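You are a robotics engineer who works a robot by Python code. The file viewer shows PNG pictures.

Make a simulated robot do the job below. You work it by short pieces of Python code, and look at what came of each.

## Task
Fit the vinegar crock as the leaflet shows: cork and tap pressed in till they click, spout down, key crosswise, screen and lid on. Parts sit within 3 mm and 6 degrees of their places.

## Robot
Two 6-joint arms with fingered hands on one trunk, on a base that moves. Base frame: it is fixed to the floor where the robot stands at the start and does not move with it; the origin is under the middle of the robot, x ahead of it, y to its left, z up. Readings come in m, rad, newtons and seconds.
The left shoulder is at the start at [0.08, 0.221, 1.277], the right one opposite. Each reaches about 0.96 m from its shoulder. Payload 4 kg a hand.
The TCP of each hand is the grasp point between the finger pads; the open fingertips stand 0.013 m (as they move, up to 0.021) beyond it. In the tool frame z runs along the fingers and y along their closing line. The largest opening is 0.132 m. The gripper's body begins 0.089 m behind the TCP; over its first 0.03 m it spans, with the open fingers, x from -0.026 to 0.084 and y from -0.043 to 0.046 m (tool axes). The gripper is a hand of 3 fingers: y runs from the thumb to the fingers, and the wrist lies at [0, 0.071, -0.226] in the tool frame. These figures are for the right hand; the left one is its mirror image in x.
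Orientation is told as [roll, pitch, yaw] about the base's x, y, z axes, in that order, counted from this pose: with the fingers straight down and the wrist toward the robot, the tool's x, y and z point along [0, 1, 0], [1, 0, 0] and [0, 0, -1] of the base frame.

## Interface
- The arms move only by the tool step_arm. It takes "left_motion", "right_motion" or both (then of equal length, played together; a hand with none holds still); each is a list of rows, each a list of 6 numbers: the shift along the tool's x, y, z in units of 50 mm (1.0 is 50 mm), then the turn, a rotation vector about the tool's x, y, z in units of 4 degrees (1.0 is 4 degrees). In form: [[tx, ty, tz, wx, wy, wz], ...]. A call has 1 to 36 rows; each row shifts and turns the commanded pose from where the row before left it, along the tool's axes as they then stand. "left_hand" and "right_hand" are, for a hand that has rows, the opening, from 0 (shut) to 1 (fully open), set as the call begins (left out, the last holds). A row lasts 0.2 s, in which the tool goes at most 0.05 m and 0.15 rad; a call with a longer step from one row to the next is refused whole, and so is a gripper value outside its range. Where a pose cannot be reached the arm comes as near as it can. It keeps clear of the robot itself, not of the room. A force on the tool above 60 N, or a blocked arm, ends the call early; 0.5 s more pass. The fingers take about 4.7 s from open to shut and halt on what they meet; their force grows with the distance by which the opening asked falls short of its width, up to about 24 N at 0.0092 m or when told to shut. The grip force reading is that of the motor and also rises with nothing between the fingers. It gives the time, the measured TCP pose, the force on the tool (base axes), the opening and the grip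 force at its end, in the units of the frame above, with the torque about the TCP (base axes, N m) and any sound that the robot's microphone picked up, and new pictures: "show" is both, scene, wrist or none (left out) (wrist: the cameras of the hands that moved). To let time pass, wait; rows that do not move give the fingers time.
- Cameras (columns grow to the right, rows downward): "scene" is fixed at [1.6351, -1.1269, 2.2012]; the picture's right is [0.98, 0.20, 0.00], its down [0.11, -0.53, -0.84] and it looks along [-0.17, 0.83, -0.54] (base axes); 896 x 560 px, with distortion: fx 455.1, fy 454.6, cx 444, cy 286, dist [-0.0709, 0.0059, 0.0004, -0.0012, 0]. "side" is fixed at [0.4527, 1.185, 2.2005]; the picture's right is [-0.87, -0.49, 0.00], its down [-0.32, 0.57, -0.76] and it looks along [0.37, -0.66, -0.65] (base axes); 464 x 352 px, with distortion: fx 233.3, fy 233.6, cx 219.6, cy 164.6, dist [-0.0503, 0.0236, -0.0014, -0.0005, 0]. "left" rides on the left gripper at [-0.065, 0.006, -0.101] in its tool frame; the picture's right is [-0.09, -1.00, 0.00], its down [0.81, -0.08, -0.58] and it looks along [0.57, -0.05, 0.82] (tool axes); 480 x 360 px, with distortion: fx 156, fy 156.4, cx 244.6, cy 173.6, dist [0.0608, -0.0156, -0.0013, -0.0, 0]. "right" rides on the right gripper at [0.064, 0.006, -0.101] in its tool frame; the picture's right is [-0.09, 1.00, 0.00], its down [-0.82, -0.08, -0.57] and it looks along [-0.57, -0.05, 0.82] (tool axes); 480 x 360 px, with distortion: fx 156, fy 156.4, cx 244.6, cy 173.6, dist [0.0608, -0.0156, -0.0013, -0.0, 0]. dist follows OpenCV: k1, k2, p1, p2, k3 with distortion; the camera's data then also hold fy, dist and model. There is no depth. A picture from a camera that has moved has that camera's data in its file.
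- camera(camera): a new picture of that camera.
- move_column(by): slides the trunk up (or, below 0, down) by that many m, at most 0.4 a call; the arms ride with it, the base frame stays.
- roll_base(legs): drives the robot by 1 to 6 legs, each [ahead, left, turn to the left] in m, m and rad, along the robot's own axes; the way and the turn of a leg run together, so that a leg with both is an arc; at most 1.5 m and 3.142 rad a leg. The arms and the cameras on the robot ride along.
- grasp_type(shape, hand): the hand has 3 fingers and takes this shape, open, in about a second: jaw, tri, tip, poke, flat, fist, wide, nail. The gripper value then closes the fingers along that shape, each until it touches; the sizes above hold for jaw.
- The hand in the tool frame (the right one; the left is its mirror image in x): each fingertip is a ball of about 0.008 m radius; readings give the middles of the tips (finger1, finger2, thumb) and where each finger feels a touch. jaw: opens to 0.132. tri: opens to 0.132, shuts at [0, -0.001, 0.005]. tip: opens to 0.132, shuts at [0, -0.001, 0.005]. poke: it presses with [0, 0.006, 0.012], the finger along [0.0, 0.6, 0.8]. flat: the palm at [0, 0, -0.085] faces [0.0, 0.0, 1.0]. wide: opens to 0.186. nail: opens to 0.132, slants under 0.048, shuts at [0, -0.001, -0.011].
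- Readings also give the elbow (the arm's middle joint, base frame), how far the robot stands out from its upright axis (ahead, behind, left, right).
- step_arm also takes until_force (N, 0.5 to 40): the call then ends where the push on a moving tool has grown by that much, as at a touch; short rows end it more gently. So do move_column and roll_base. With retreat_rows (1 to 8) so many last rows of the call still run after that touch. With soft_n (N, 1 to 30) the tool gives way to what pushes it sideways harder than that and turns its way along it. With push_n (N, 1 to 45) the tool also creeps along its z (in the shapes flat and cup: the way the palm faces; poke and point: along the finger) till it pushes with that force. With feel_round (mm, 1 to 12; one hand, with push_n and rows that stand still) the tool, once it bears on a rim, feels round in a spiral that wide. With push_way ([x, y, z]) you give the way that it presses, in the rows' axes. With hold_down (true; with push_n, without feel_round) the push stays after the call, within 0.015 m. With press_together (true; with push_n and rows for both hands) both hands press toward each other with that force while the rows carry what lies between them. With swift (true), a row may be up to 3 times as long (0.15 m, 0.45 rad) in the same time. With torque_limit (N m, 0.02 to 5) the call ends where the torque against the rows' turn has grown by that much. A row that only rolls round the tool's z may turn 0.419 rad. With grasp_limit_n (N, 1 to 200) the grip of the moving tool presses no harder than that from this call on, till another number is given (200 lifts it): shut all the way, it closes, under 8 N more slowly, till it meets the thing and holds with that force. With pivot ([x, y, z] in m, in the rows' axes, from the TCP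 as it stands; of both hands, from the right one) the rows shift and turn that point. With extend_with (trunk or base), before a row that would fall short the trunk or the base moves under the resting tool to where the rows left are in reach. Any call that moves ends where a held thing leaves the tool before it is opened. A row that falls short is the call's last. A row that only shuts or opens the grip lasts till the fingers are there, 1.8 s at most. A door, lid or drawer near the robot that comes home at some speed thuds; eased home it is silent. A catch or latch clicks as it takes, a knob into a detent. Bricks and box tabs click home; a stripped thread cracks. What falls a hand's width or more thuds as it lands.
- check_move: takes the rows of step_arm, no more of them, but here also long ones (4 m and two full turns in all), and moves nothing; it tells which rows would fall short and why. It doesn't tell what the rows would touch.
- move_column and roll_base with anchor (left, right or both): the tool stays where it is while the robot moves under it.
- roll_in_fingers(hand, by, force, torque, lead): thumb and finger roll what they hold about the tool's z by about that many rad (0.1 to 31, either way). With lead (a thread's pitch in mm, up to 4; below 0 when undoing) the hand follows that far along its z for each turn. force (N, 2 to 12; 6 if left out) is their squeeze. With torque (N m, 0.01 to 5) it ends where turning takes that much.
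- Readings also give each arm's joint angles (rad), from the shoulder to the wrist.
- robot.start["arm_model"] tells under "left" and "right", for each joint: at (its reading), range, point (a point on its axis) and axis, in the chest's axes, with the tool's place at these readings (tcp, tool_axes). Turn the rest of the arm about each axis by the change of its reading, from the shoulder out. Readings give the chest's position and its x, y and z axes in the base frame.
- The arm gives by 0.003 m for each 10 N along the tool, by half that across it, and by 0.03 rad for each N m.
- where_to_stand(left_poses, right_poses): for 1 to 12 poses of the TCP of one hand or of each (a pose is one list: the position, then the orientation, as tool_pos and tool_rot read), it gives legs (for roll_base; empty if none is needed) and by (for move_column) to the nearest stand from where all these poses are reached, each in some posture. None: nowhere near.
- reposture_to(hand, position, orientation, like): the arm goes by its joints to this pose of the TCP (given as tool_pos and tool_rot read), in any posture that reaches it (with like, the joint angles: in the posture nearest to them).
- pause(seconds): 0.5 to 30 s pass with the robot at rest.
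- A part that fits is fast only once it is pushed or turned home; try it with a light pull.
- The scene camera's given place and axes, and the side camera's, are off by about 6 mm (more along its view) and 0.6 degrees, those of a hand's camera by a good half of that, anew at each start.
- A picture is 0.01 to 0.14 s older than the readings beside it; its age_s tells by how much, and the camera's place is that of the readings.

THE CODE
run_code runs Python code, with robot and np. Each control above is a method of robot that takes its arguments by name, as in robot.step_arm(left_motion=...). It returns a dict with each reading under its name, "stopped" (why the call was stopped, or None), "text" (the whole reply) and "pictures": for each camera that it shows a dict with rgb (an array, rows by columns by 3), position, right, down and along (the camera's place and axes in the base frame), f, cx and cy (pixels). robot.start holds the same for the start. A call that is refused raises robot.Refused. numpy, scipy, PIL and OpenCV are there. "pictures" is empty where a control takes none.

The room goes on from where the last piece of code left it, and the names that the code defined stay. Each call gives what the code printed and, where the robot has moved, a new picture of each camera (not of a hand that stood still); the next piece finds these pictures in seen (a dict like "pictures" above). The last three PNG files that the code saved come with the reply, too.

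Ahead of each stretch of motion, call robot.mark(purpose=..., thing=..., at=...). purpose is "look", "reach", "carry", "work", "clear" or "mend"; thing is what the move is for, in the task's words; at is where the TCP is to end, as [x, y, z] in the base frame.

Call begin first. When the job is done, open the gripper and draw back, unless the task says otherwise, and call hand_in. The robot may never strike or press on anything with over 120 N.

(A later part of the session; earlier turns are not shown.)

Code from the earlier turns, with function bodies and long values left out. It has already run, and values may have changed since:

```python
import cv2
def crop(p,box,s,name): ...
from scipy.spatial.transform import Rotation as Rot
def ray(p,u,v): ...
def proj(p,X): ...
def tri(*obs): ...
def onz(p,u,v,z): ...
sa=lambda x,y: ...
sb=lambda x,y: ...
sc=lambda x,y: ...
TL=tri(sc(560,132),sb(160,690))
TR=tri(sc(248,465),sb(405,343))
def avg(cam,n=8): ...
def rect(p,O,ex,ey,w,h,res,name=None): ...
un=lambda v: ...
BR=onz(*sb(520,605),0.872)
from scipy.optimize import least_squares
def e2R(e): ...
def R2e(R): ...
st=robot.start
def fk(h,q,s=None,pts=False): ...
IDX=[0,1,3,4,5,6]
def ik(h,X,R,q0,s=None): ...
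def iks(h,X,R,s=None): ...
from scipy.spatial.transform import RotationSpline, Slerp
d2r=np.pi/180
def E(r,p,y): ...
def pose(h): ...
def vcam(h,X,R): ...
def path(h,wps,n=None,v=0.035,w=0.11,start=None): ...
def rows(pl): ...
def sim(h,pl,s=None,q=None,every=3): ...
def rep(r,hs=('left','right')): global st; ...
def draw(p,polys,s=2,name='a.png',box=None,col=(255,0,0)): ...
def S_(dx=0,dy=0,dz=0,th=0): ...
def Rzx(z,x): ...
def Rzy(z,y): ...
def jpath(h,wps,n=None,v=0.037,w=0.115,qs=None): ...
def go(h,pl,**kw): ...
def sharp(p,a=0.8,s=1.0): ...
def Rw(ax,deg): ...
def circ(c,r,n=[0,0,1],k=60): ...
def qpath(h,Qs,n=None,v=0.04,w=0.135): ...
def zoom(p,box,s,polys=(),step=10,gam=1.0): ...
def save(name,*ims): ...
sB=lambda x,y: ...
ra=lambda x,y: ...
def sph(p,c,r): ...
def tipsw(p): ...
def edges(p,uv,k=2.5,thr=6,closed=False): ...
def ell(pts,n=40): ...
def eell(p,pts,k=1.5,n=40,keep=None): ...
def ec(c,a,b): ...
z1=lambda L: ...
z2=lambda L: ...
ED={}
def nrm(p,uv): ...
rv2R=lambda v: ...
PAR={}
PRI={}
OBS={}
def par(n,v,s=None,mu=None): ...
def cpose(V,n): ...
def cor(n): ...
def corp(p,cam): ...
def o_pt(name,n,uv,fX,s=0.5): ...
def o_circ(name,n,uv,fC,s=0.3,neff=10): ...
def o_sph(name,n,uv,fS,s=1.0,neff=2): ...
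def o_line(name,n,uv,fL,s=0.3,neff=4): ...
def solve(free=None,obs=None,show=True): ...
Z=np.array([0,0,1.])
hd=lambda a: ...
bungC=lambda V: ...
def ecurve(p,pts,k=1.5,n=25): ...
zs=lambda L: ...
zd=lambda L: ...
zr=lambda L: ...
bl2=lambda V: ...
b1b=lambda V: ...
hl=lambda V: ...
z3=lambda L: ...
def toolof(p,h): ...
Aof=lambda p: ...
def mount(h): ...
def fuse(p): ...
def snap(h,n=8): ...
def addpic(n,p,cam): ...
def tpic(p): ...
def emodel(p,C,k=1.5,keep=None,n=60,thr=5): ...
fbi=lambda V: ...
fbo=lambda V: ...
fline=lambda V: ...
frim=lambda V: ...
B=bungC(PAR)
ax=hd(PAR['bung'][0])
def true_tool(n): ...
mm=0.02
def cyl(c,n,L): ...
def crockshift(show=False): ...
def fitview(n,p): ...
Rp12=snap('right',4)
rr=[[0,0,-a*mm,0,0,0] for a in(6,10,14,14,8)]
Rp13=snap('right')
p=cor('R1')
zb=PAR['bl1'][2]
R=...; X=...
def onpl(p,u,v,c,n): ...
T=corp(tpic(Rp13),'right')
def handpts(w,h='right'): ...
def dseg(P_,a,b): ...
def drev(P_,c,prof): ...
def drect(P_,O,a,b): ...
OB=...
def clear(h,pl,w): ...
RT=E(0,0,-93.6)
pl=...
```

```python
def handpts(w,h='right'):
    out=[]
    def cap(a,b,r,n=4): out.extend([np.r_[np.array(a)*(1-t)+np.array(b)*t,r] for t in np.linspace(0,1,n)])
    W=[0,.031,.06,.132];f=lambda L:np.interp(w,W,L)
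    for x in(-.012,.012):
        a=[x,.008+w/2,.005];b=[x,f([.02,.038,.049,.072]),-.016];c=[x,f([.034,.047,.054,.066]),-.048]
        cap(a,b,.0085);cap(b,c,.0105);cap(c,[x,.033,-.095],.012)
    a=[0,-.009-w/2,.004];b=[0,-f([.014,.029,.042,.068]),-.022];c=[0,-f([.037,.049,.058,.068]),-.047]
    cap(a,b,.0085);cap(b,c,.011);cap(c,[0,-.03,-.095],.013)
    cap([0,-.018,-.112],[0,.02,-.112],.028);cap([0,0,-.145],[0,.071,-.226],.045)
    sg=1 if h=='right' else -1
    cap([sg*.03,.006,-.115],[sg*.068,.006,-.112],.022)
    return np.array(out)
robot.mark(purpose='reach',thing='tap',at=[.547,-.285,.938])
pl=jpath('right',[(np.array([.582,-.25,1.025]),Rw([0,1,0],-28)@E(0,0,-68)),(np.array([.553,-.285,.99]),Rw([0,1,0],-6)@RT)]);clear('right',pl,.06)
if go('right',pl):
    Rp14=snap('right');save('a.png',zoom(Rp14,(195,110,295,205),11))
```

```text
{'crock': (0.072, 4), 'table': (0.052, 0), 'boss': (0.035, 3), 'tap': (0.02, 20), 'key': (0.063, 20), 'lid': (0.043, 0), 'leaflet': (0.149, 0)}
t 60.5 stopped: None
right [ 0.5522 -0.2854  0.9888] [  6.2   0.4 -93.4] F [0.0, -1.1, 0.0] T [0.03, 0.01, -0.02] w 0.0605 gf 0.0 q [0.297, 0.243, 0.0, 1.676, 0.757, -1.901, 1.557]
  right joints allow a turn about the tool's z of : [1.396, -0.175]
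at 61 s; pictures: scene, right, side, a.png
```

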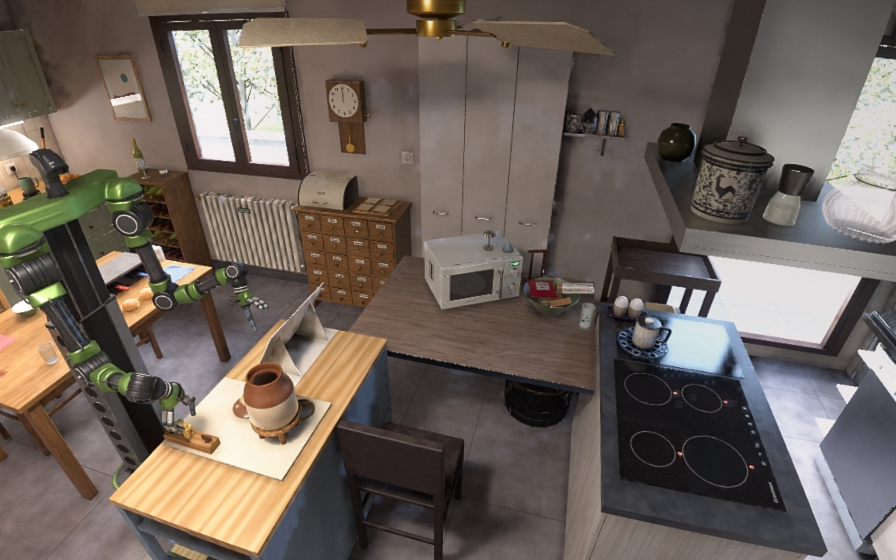

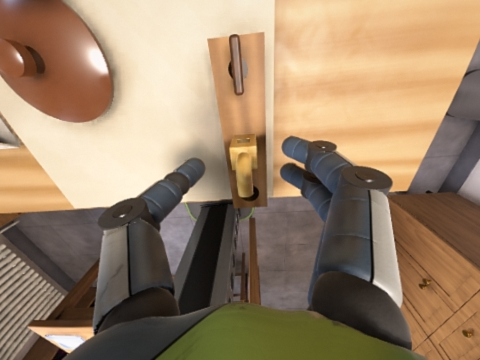

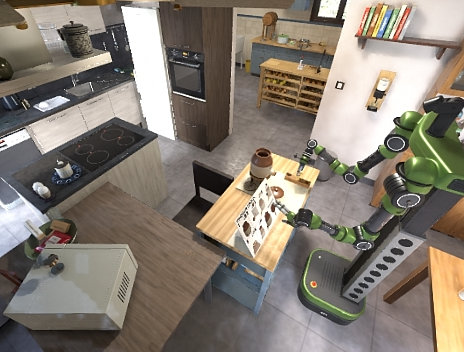

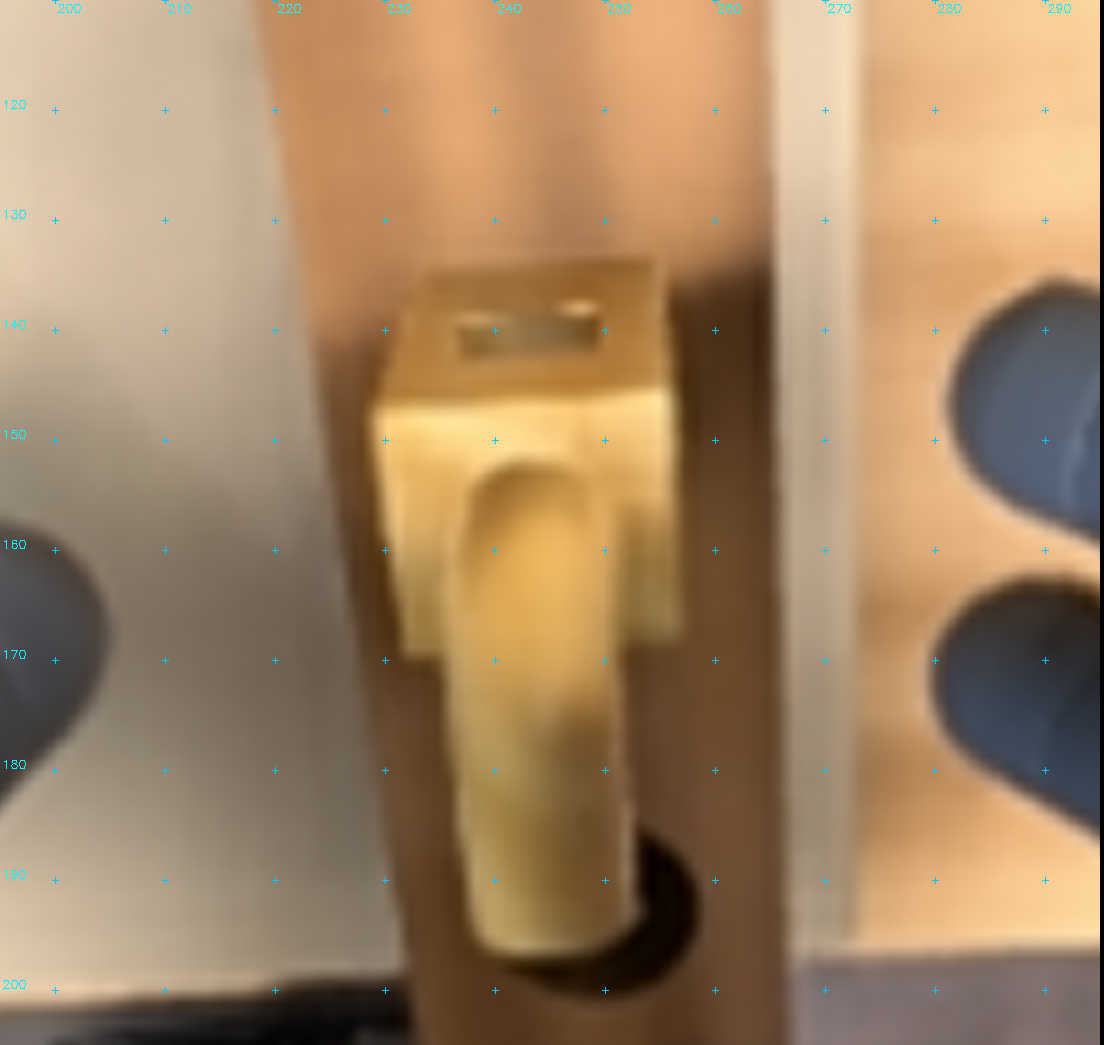

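```python
for k in [k for k in OBS if k.split('@')[1] in('R7','R8','R9','R10') or k.startswith(('co@T','ch@T'))]: del OBS[k]
for k in('j_R7','j_R8','j_R9','j_R10','ck','cka'): PAR.pop(k);PRI.pop(k)
addpic('R14',Rp14,'right');addpic('R13',Rp13,'right')
par('tap',[.5472,-.285,-.063]);par('tapd',[.024,.0255,.046])
def tapc(i,j,k):
    def f(V):
        a=V['tap'][2];d=V['tapd'];return np.r_[V['tap'][:2],V['bl1'][2]+k*d[2]]+hd(a)*i*d[0]/2+hd(a+np.pi/2)*j*d[1]/2
    return f
for n,L in(('R14',[((1,1,1),(228.7,147.2)),((1,-1,1),(256.3,145.4)),((-1,1,1),(231.7,169.9)),((-1,-1,1),(257.2,168.2)),((1,1,0),(233,134.7)),((1,-1,0),(254.8,133.4))]),
           ('R1',[((-1,1,1),(203.3,62.5)),((1,1,1),(206,86.8)),((1,-1,1),(184.3,85)),((-1,1,0),(210.3,52.5))])):
    for c,uv in L: o_pt('tap%d%d%d'%c,n,uv,tapc(*c),.4)
save('a.png',zoom(Rp14,(200,25,280,105),11,gam=.8),zoom(Rp13,(165,240,215,315),11,gam=.7))
o_pt('bl1','R14',(206.6,38.6),'bl1',.8);o_pt('bl2','R14',(264.2,31.8),bl2,.8)
solve(show=['cam_right','tap','tapd','bl1','bl2','bung','crock','j_R14','matz'])
save('b.png',zoom(cor('R14'),(220,125,270,180),14,[np.array([tapc(*c)(PAR) for c in[(1,1,0),(1,1,1),(-1,1,1),(-1,-1,1),(1,-1,1),(1,-1,0),(1,1,0)]])]))
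```

```text
cam_right [ 0.0017 -0.     -0.0018  0.0004 -0.0036 -0.0031] +- [0.0005 0.0005 0.0007 0.0024 0.0027 0.0021]
crock [ 0.8251 -0.1615] +- [0.001  0.0005]
bung [-0.0616  0.1101  1.0007] +- [0.0034 0.0008 0.0005]
bl1 [ 0.6476 -0.2647  0.91  ] +- [0.0005 0.0005 0.001 ]
bl2 [ 0.6442 -0.3165] +- [0.0006 0.0007]
matz [0.8748] +- [0.0013]
j_R14 [ 0.0003 -0.0002 -0.      0.0006  0.0003 -0.0002] +- [0.0006 0.0006 0.0006 0.0016 0.0016 0.0016]
tap [ 0.5465 -0.2842 -0.0747] +- [0.0005 0.0005 0.0094]
tapd [0.0238 0.026  0.0458] +- [0.0004 0.0003 0.001 ]
cost 72.9 {'ch@R1': 3.3, 'co@R1': 2.3, 'bi@R1': 2.0, 'bo@R1': 3.7, 'ch@R2': 3.0, 'bo@R2': 2.1, 'rim@S': 2.1, 'rim@R0': 3.4, 'lid@R1': 2.3, 'lid@R2': 3.1, 'ch@R3': 4.4, 'co@R3': 3.0, 'lid@R3': 2.6, 'bo@R6': 3.3}
at 61 s; pictures: a.png, b.png
```

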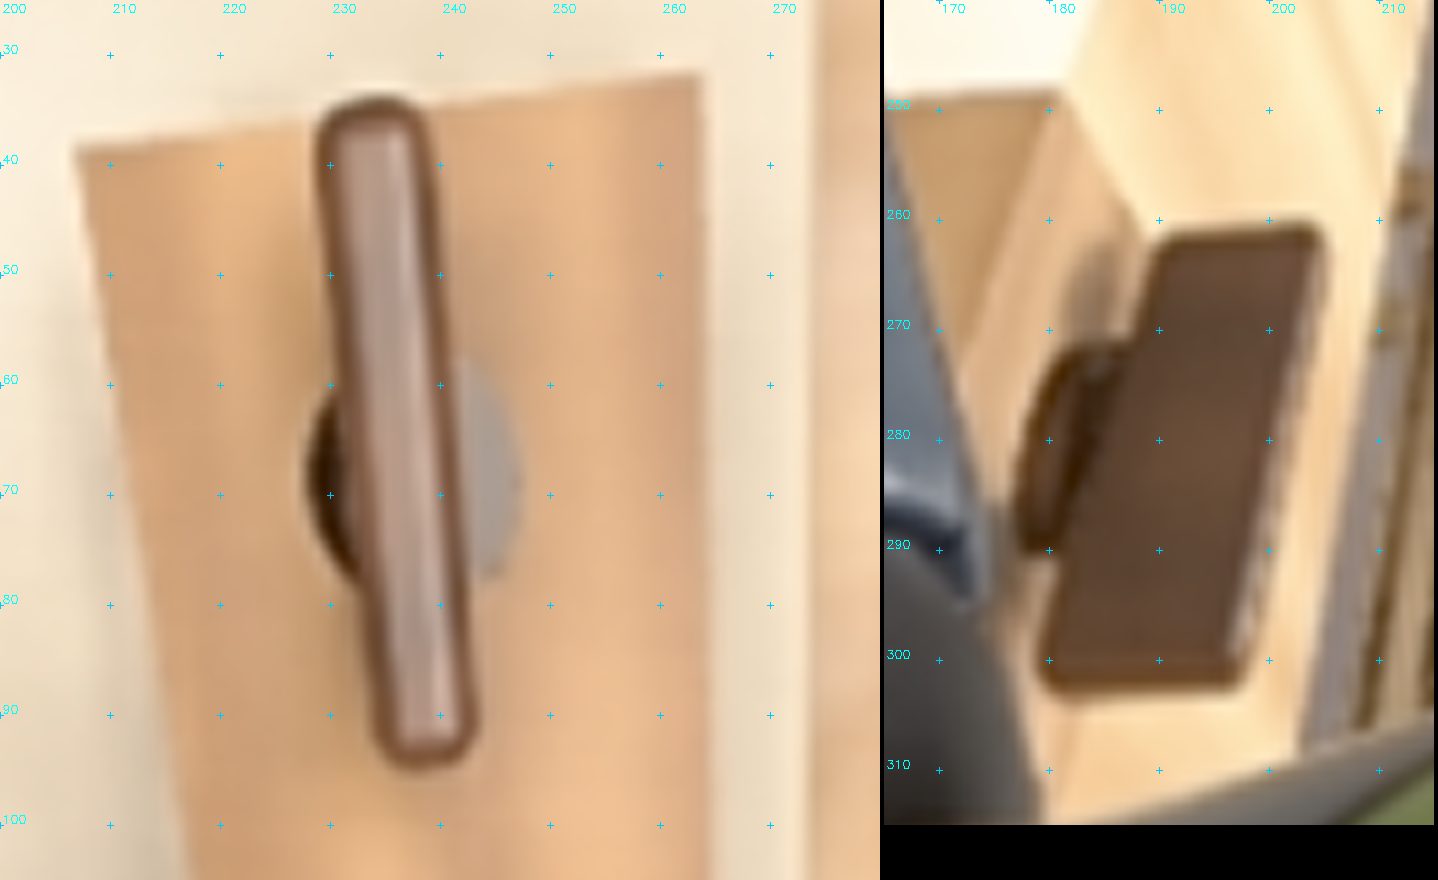

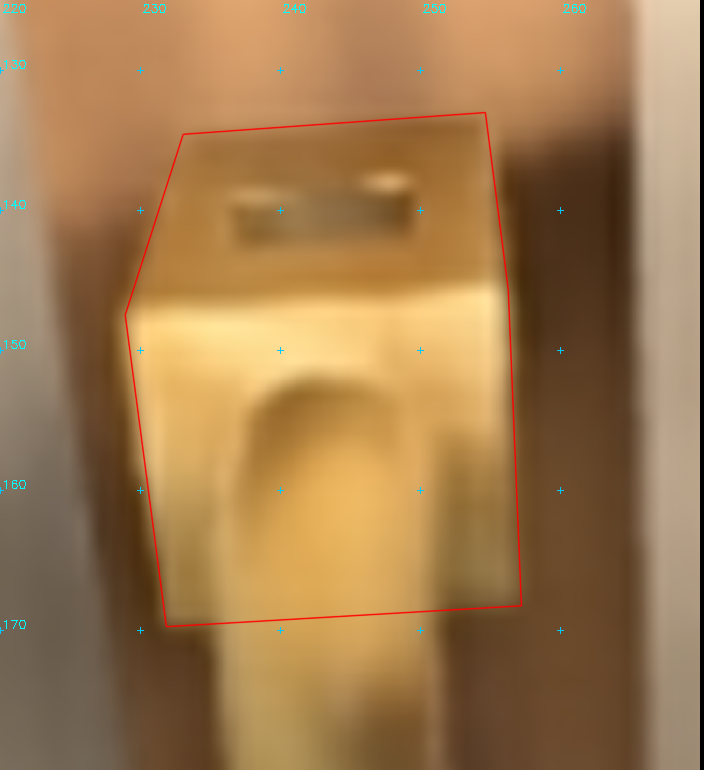

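```python
Xg=np.r_[PAR['tap'][:2],0.939]-0.0008*RT[:,1]
pl=path('right',[(Xg,RT)],n=7,start=true_tool('R14'))
go('right',pl+[pl[-1]],right_hand=0.29)
Rp15=snap('right');addpic('R15',Rp15,'right')
BOX=[(1,1,0),(1,1,1),(-1,1,1),(-1,-1,1),(1,-1,1),(1,1,1),(1,-1,1),(1,-1,0),(1,1,0)]
X,R=Rp15['tool'];print(R.T@(np.r_[PAR['tap'][:2],.935]-X),st['right_fingertips'])
save('a.png',zoom(cor('R15'),(200,125,290,215),12,[np.array([tapc(*c)(PAR) for c in BOX])]))
```

```text
t 62.4 stopped: None
right [ 0.5453 -0.2834  0.9389] [  0.   -0.2 -93.9] F [0.3, 0.1, 0.2] T [0.01, 0.03, -0.01] w 0.0377 gf 0.2 q [0.281, 0.264, 0.0, 1.508, 0.712, -1.859, 1.536]
  right joints allow a turn about the tool's z of : [1.396, -0.175]
[0.0008 0.0006 0.004 ] [[0.0115, 0.0274, 0.006], [-0.0119, 0.0267, 0.0061], [0.0, -0.0279, 0.0038]]
at 62 s; pictures: scene, right, side, a.png
```

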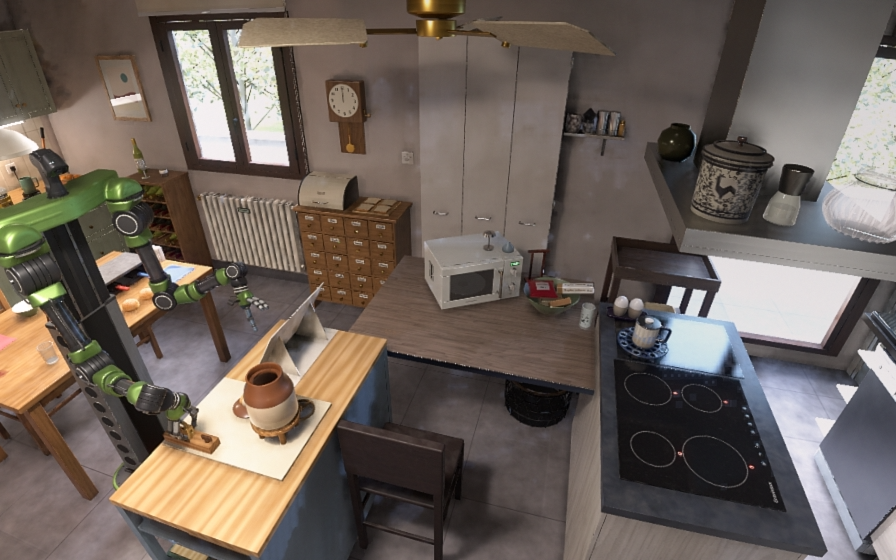

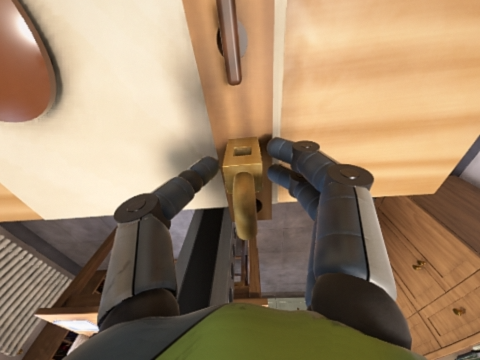

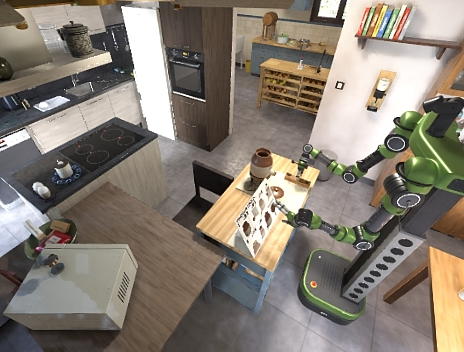

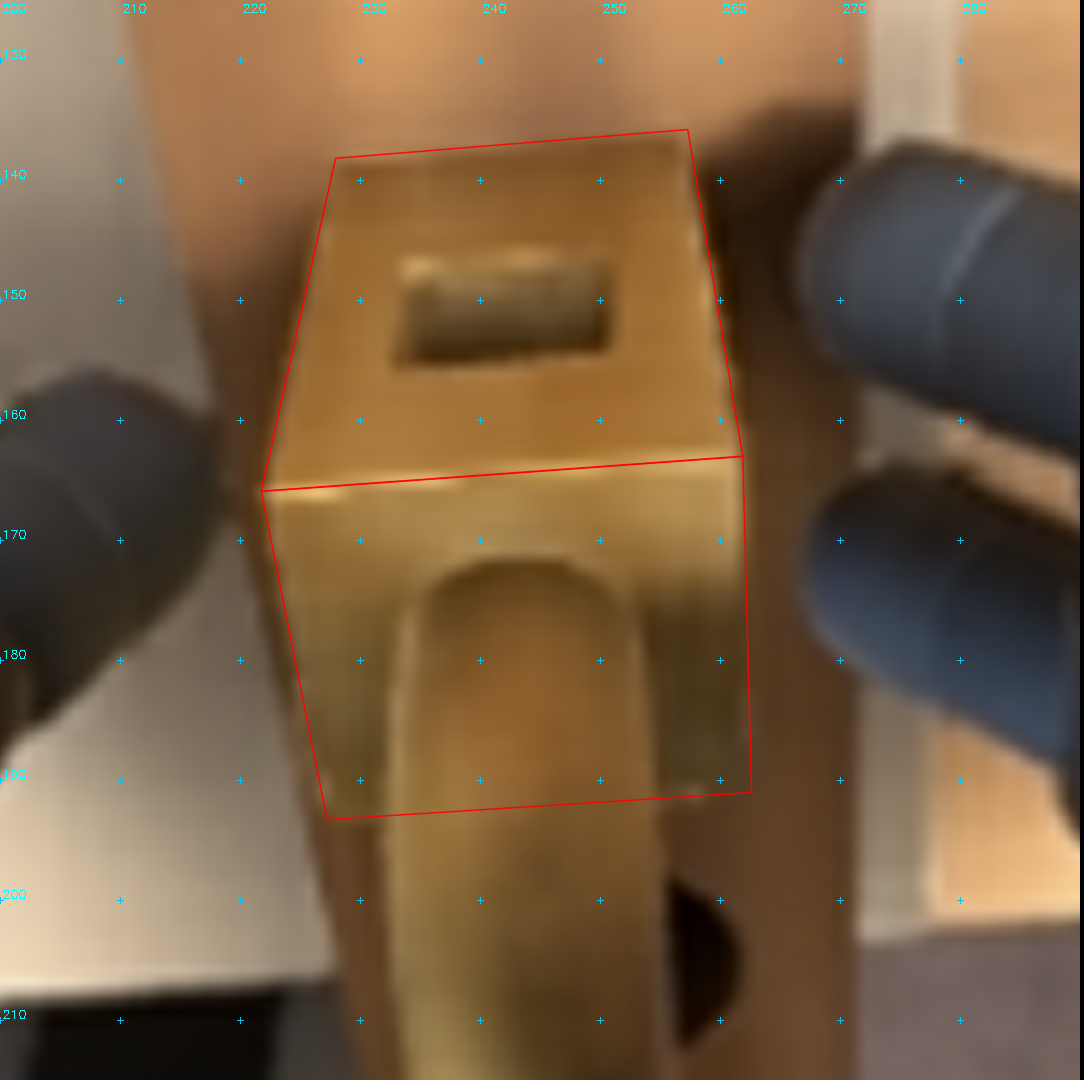

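```python
r=rep(robot.step_arm(right_motion=[[0.7*mm,0,0,0,0,0]]+[[0]*6]*4,right_hand=0.0),('right',));print(st['right_fingertips'])
Rp16=snap('right',4)
if st['right_finger_force']>15 and st['right_gripper_width']>0.018:
    robot.mark(purpose='carry',thing='tap',at=(B-ax*0.044).tolist())
    rep(robot.step_arm(right_motion=[[0,0,-a*mm,0,0,0] for a in(4,8,10,10,8,4)]),('right',));print(st['right_fingertips'])
    Rp17=snap('right');S4=avg('scene',8)
    X,R=Rp15['tool'];bx=(np.array([tapc(*c)(PAR) for c in BOX])-X)@R
    X,R=Rp17['tool']
    save('a.png',zoom(corp(tpic(Rp17),'right'),(205,115,285,245),8,[bx]),zoom(corp(S4,'scene'),(165,400,205,445),20,[X+bx@R.T]))
```

```text
t 64.3 stopped: None
right [ 0.5461 -0.2837  0.9379] [  0.   -0.2 -93.9] F [0.0, -0.6, -0.7] T [-0.04, -0.01, 0.02] w 0.0213 gf 23.7 q [0.281, 0.265, 0.0, 1.503, 0.71, -1.857, 1.534]
  left_mean force : [0.22, 0.14, 0.03]
  right_mean force : [-0.04, -0.57, 0.26]
  right_touch : [[0.0111, 0.0138, 0.0047], [-0.0124, 0.0124, 0.005], [-0.0002, -0.0124, 0.0027]]
  right joints allow a turn about the tool's z of : [1.396, -0.175]
[[0.0121, 0.0178, 0.0055], [-0.0125, 0.0184, 0.0044], [-0.0004, -0.0189, 0.0033]]
t 66.2 stopped: None
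right [ 0.5444 -0.2824  0.9832] [  0.   -0.2 -93.9] F [-0.6, 0.1, -0.3] T [-0.02, -0.02, -0.02] w 0.019 gf 17.2 q [0.281, 0.281, 0.0, 1.614, 0.742, -1.951, 1.623]
  right_touch : [[0.0048, 0.0108, -0.0002], [-0.011, 0.0146, 0.0049], [-0.001, -0.0095, 0.0029]]
  right joints allow a turn about the tool's z of : [1.396, 0.0]
[[0.0122, 0.0081, 0.002], [-0.0118, 0.0199, 0.0061], [0.0001, -0.0158, 0.0023]]
at 66 s; pictures: scene, right, side, a.png
```

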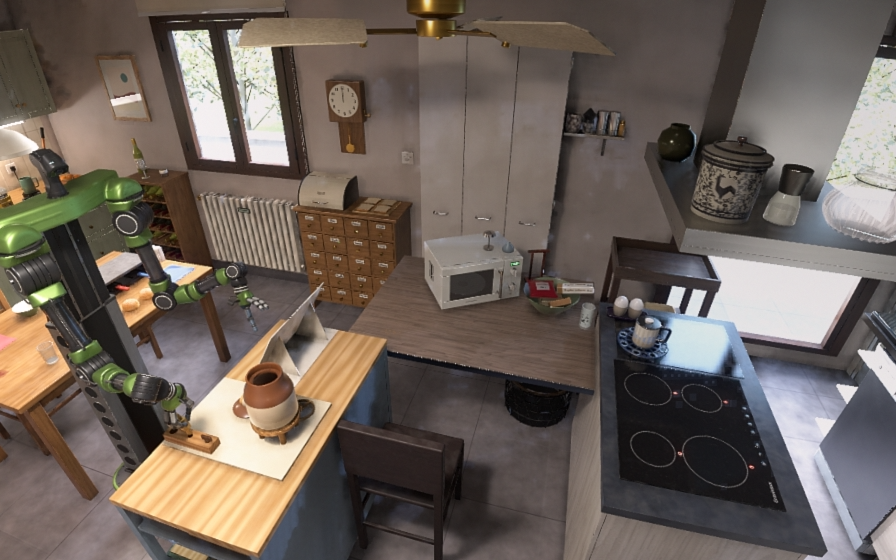

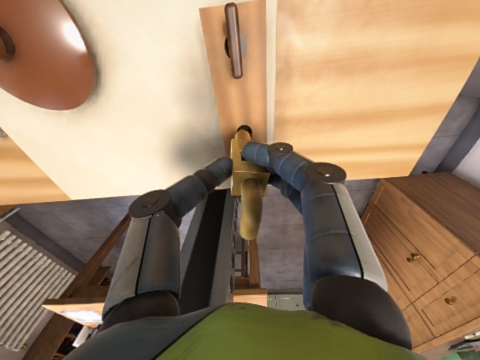

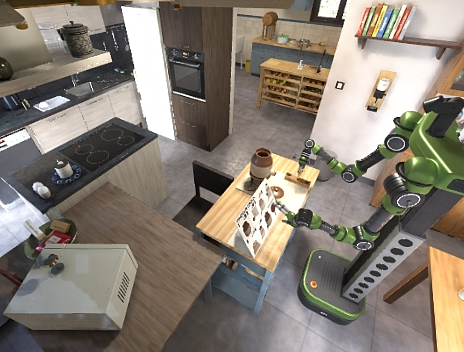

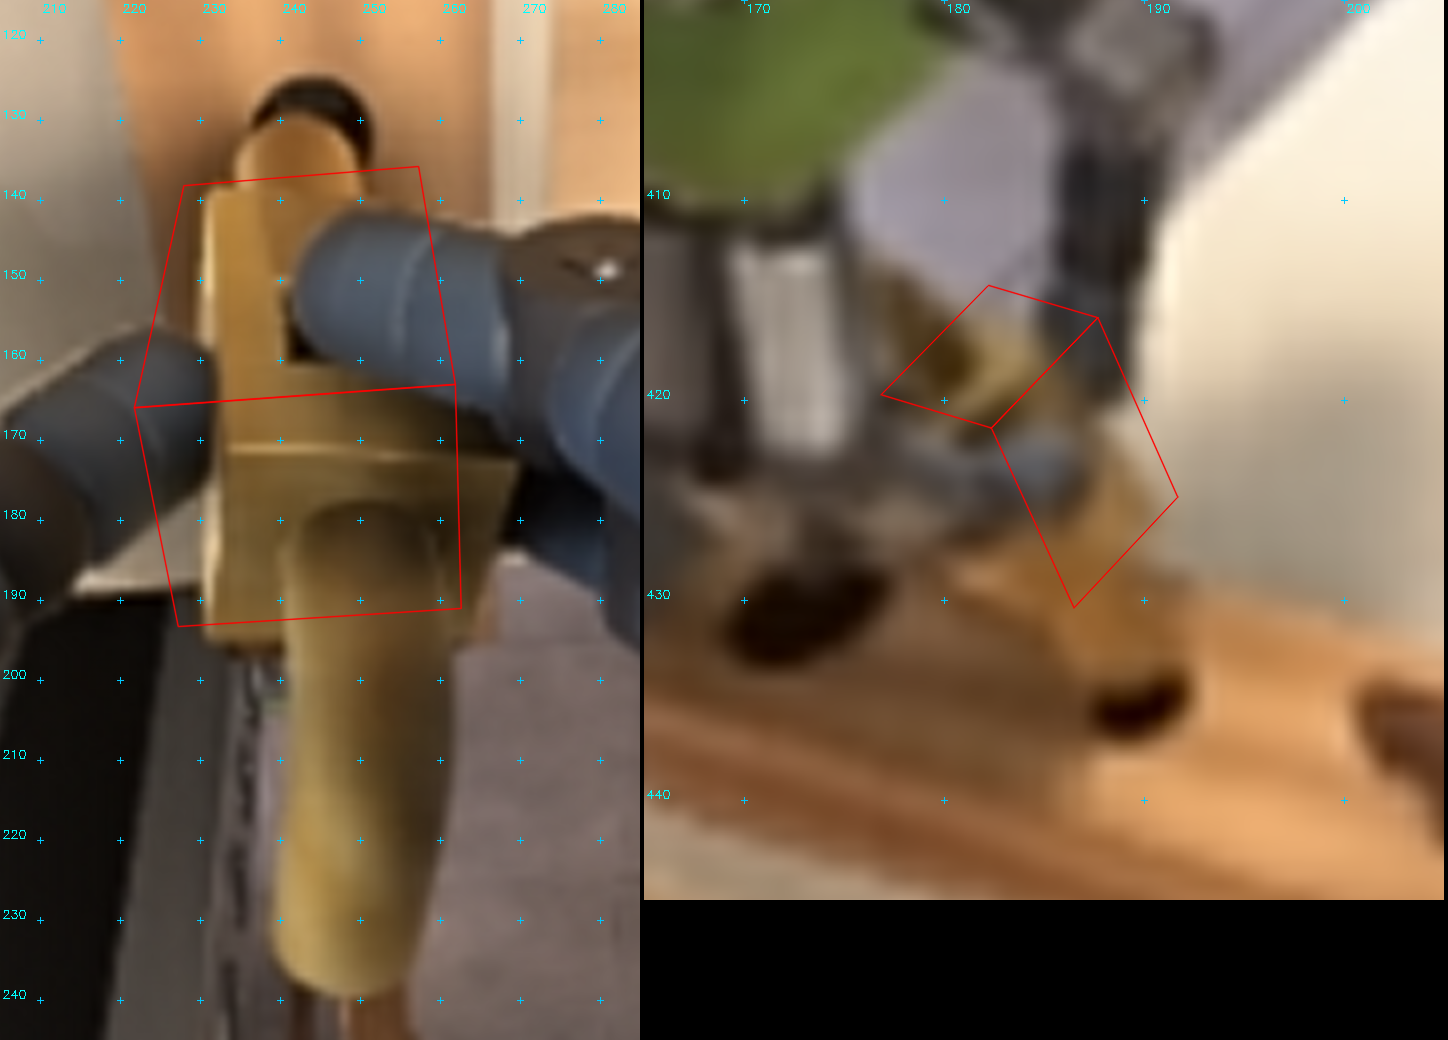

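```python
for c,uv in[((1,1,1),(221.8,166.1)),((1,-1,1),(262,163.2)),((-1,1,1),(227.3,193.6)),((-1,-1,1),(262.4,191.2)),((1,1,0),(227.7,138.5)),((1,-1,0),(257.2,136.2))]: o_pt('tap%d%d%d'%c,'R15',uv,tapc(*c),.4)
solve(['j_R15','j_R14','tap','tapd'],['tap','@R14'])
p=cor('R15');a=PAR['tap'][2];c0=np.r_[PAR['tap'][:2],PAR['bl1'][2]]
for uv in[(233.5,146.5),(251,145),(251,154.3),(232.5,155.8)]: print('key hole',(onpl(p,*uv,tapc(1,0,0)(PAR),hd(a))-c0)@np.stack([hd(a),hd(a+np.pi/2),Z],1))
Rp17b=snap('right',12)
print(np.abs(Rp17b['rgb'].astype(float)-Rp17['rgb'])[120:240,220:280].mean())
save('a.png',zoom(Rp17b,(218,120,280,205),14,gam=.6),zoom(Rp16,(212,120,274,205),14,gam=.6))
```

```text
tap [ 0.5465 -0.2842 -0.0754] +- [0.0002 0.0002 0.006 ]
tapd [0.0239 0.026  0.0456] +- [0.0003 0.0002 0.0004]
cost 3.4 {}
key hole [0.0119 0.007  0.0174]
key hole [ 0.0119 -0.007   0.0171]
key hole [ 0.0119 -0.0065  0.0325]
key hole [0.0119 0.0068 0.0327]
0.3046759259259259
at 66 s; pictures: a.png
```

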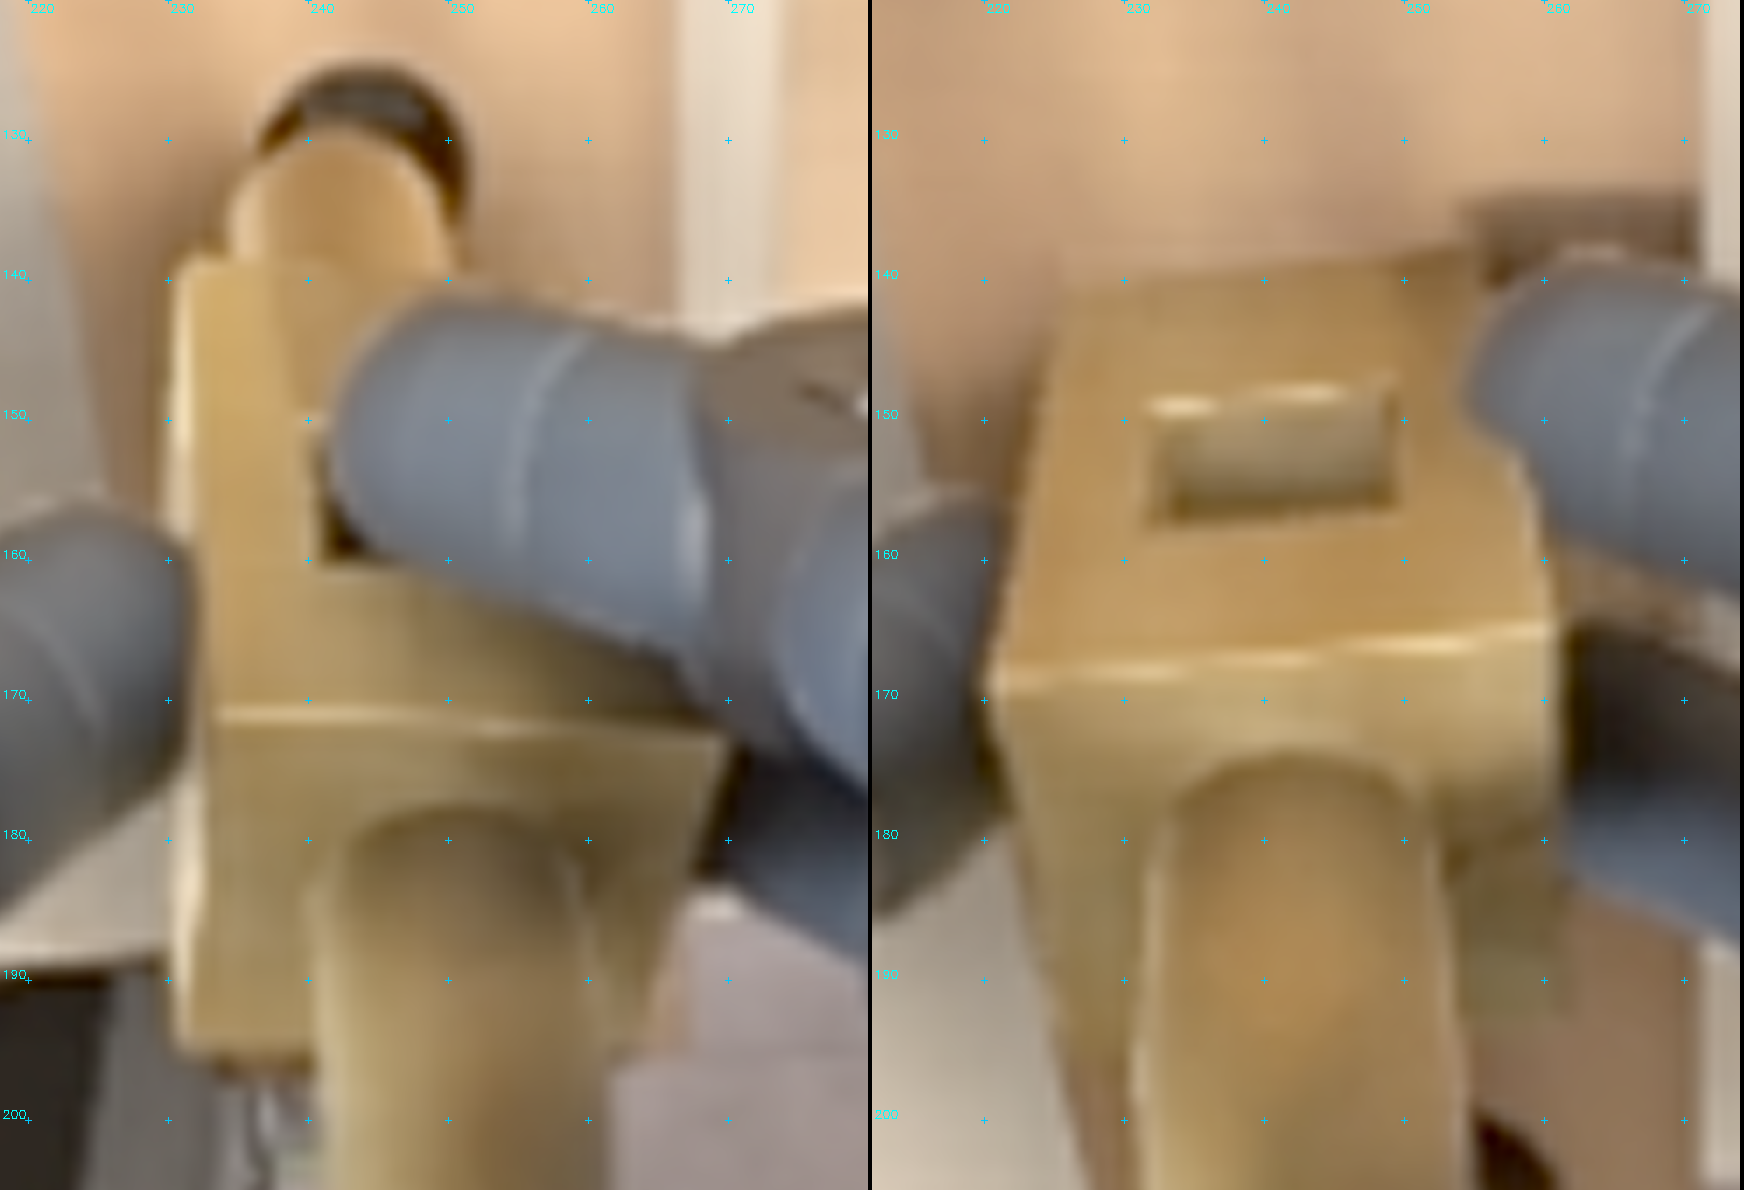

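```python
TD=np.array([.012,.013,.0456])
def fitpose(p,pts,X0,R0_,lines=(),sig=None):
    def unp(x): return X0+x[:3],rv2R(x[3:])@R0_
    def f(x):
        X,R=unp(x);out=[(proj(p,X+R@np.array(c))[0]-uv) for c,uv in pts]
        for (a,b),uv in lines:
            q=nrm(p,proj(p,[X+R@np.array(a),X+R@np.array(b)]));l=np.cross(q[0],q[1]);l/=np.linalg.norm(l[:2])
            out.append(nrm(p,uv)@l*p['f']*min(1,np.sqrt(8/len(uv))))
        return np.concatenate(out+[x[:3]/.1,x[3:]/2])
    r=least_squares(f,np.zeros(6),x_scale=[.001]*3+[.01]*3,loss='soft_l1',f_scale=.5);print('res rms',np.sqrt((r.fun**2).mean()).round(2),'sd',np.sqrt(np.diag(np.linalg.inv(r.jac.T@r.jac)))*.3)
    return unp(r.x)
T=corp(tpic(Rp17b),'right');F0=np.diag([1.,-1,-1])
z4=lambda x,y:(218+x/14,120+y/14);z5=lambda x,y:(212+(x-872)/14,120+y/14)
X16,R16=fitpose(T,[(TD*c,uv) for c,uv in[((1,1,1),z5(985,685)),((1,-1,1),z5(1558,628)),((-1,1,1),z5(1052,1040)),((-1,-1,1),z5(1548,1015)),((1,1,0),z5(1058,285)),((1,-1,0),z5(1478,248))]],np.array([0,0,.029]),F0)
print(X16,Rot.from_matrix(R16@F0.T).as_rotvec()/d2r)
X17,R17=fitpose(T,[(TD*c,uv) for c,uv in[((1,1,1),z4(210,713)),((1,-1,1),z4(728,738)),((-1,1,1),z4(185,1055)),((-1,-1,1),z4(640,1065)),((1,1,0),z4(195,262))]]+[([.012,.007,.0326],z4(318,565))],np.array([0,0,.029]),F0)
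print(X17,Rot.from_matrix(R17@F0.T).as_rotvec()/d2r)
for t in st['right_fingertips']: print('tip in tap frame',R17.T@(np.array(t)-X17))
def tapw(X,R,L=.03):
    return [X+(np.array(BOX)*TD)@R.T,circ(X-R[:,2]*L,.0085,R[:,2]),X+np.array([[.012,a*.007,.025+b*.007] for a,b in[(1,1),(1,-1),(-1,-1),(-1,1),(1,1)]])@R.T]
X,R=Rp17['tool']
save('a.png',zoom(T,(218,120,280,205),12,tapw(X17,R17)+[(circ(c0,.0095)-X)@R],gam=.6),zoom(corp(S4,'scene'),(170,405,200,445),24,tapw(X+R@X17,R@R17)+[circ(c0,.0095)]))
print('shank tip world',X+R@(X17-R17[:,2]*.03),c0)
```

```text
res rms 0.45 sd [0.0004 0.0003 0.0007 0.0074 0.0078 0.0109]
[-0.0007 -0.002   0.0288] [ 1.6125 -0.0657  1.6655]
res rms 0.13 sd [0.0004 0.0003 0.0005 0.0072 0.008  0.0081]
[-0.0029  0.0012  0.0321] [ 4.5483  5.1173 11.576 ]
tip in tap frame [ 0.0185 -0.0011  0.029 ]
tip in tap frame [-0.0028 -0.0177  0.028 ]
tip in tap frame [0.0018 0.0198 0.0282]
shank tip world [ 0.5453 -0.2819  0.9213] [ 0.5465 -0.2842  0.91  ]
at 66 s; pictures: a.png
```

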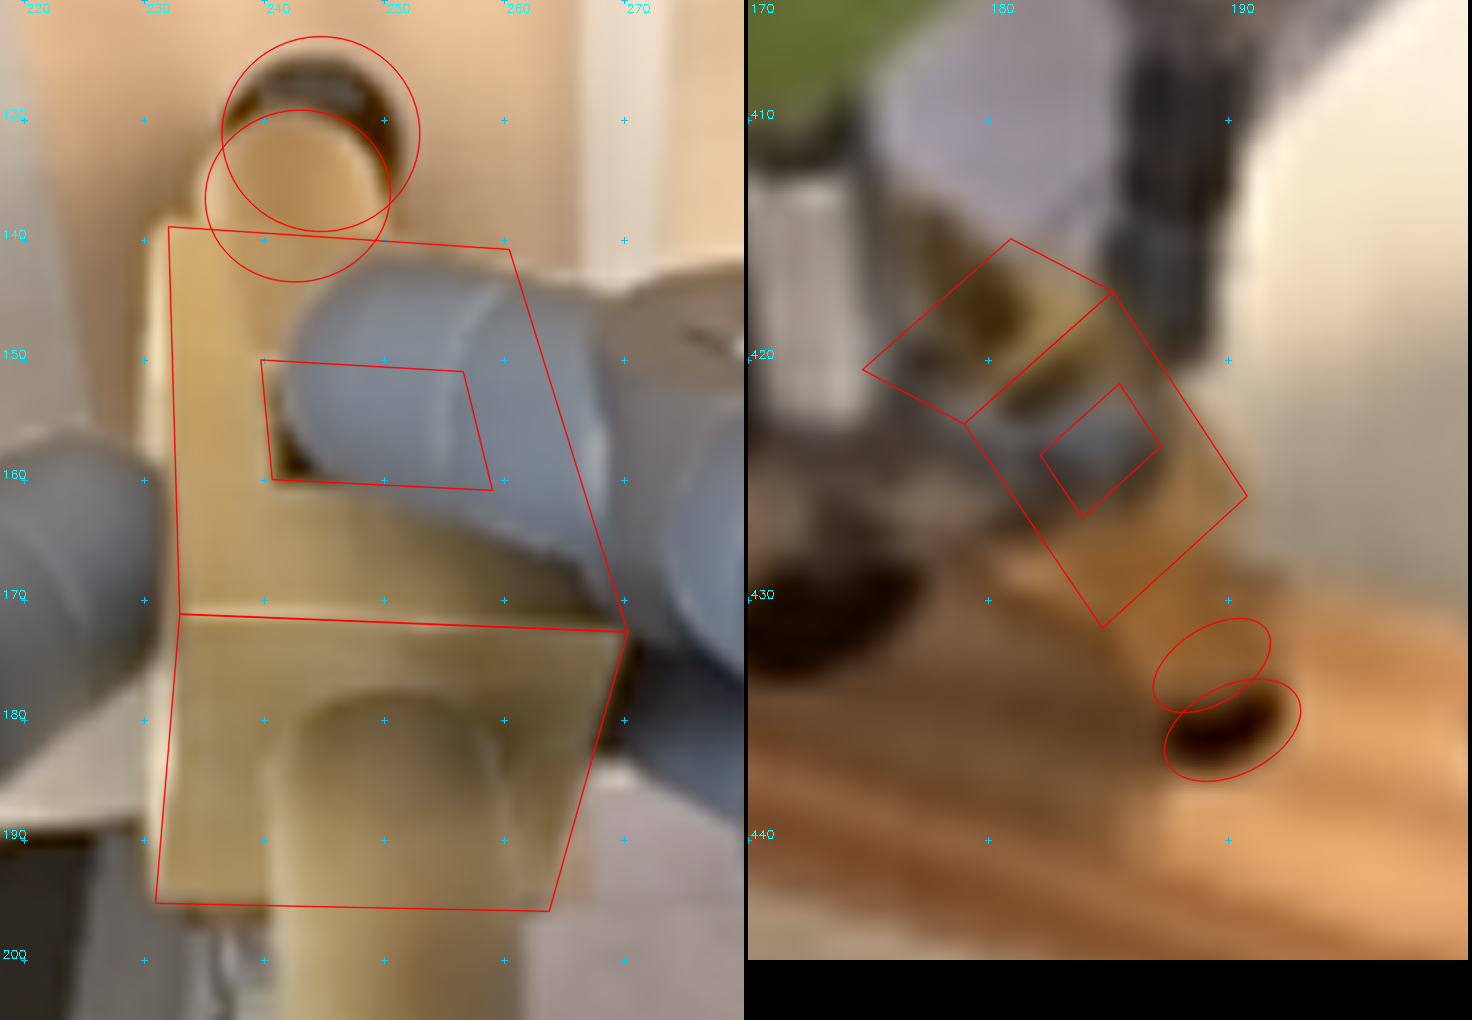

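```python
B=bungC(PAR);ax=hd(PAR['bung'][0]);par('face',B-.0133*ax)
OBS['face@prior']=lambda V:(V['face']-(bungC(V)-.0133*hd(V['bung'][0])))/[.0007,.001,.0003]
ffo=lambda V:(V['face'],hd(V['bung'][0]),V['cork_r'][1]);ffi=lambda V:(V['face'],hd(V['bung'][0]),V['cork_r'][0])
q=cor('R13');o_circ('fo','R13',emodel(q,ffo(PAR),1.3,thr=4),ffo);o_circ('fi','R13',emodel(q,ffi(PAR),1.3,thr=4),ffi,s=.5)
ED['lid13']=emodel(q,(PAR['lid'][:3],Z,PAR['lid'][3]),3,n=100,keep=lambda u,v:u>3 and v>3)
solve(['face','j_R13'],['@R13','face']);FC=PAR['face']
RF=Rzx(-ax,Z)
def tool_for(Xo,Ro,Xh,Rh): R=Ro@Rh.T;return Xo-R@Xh,R
Xp,Rpp=tool_for(FC-.044*ax,RF,X17,R17)
X0,R0_=Rp17['tool'];sl=Slerp([0,1],Rot.from_matrix([R0_,Rpp]))
pl=path('right',[(X0+[0.008,0.025,0.018],sl(0.17).as_matrix()),(Xp-ax*0.025+[0,-.01,0],sl(0.88).as_matrix()),(Xp,Rpp)],start=Rp17['tool'],v=.02,w=.095)
sim('right',pl);clear('right',pl,.02);print('tip-key',min(OB['key'](np.array([X+R@(X17-R17[:,2]*.03)]))[0] for X,R in pl))
if go('right',pl):
    Rp18=snap('right');print(st['right_fingertips']);X,R=Rp18['tool']
    save('a.png',zoom(corp(Rp18,'right'),(212,85,285,205),11,tapw(X+R@X17,R@R17)+[circ(FC,.0094,ax),circ(FC,.0188,ax)],gam=.7),zoom(Rp18,(212,85,285,205),11,gam=.7))
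```

```text
face [ 0.7016 -0.1533  1.0008] +- [0.0006 0.0006 0.0003]
cost 5.8 {'fo@R13': 3.2}
0 [ 0.545 -0.283  0.983] q [ 0.28  0.29  1.6   0.74 -1.94  1.62] e 0.000 elb [ 0.22 -0.26  1.14] wr [ 0.54 -0.35  1.21]
3 [ 0.549 -0.269  0.996] q [ 0.25  0.22  1.73  0.73 -1.87  1.58] e 0.000 elb [ 0.19 -0.25  1.13] wr [ 0.51 -0.33  1.22]
6 [ 0.559 -0.24   1.003] q [ 0.18  0.07  1.9   0.68 -1.65  1.45] e 0.000 elb [ 0.14 -0.23  1.12] wr [ 0.47 -0.29  1.21]
9 [ 0.569 -0.209  1.005] q [ 0.09 -0.08  1.98  0.65 -1.33  1.28] e 0.000 elb [ 0.09 -0.22  1.11] wr [ 0.42 -0.25  1.18]
12 [ 0.58  -0.179  1.006] q [-0.02 -0.18  1.95  0.66 -0.97  1.07] e 0.000 elb [ 0.05 -0.22  1.11] wr [ 0.39 -0.22  1.14]
15 [ 0.597 -0.156  1.006] q [-0.11 -0.21  1.82  0.83 -0.61  0.72] e 0.000 elb [ 0.04 -0.23  1.11] wr [ 0.38 -0.19  1.09]
18 [ 0.624 -0.145  1.006] q [-0.13 -0.15  1.63  1.27 -0.42  0.14] e 0.000 elb [ 0.06 -0.22  1.11] wr [ 0.39 -0.18  1.04]
19 [ 0.626 -0.144  1.006] q [-0.14 -0.15  1.62  1.32 -0.42  0.08] e 0.000 elb [ 0.06 -0.22  1.11] wr [ 0.39 -0.18  1.04]
{'crock': (0.101, 19), 'table': (0.096, 0), 'boss': (0.059, 19), 'tap': (-0.006, 2), 'key': (0.055, 0), 'lid': (0.077, 19), 'leaflet': (0.153, 19)}
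tip-key 0.03959477726725157
t 70.5 stopped: None
right [ 0.6278 -0.1426  1.0071] [ 85.3 -12.  -97.5] F [-0.1, 0.1, -0.7] T [-0.02, -0.03, -0.02] w 0.0178 gf 23.8 q [-0.134, -0.154, 0.0, 1.627, 1.311, -0.419, 0.089]
  right_touch : [[0.0051, 0.0103, 0.0011], [-0.0113, 0.0148, 0.0045], [-0.0007, -0.0107, 0.0033]]
  right joints allow a turn about the tool's z of : [0.873, -4.712]
[[0.0121, 0.0077, 0.0041], [-0.0125, 0.0195, 0.0043], [0.0003, -0.0162, 0.0017]]
at 71 s; pictures: scene, right, side, a.png
```

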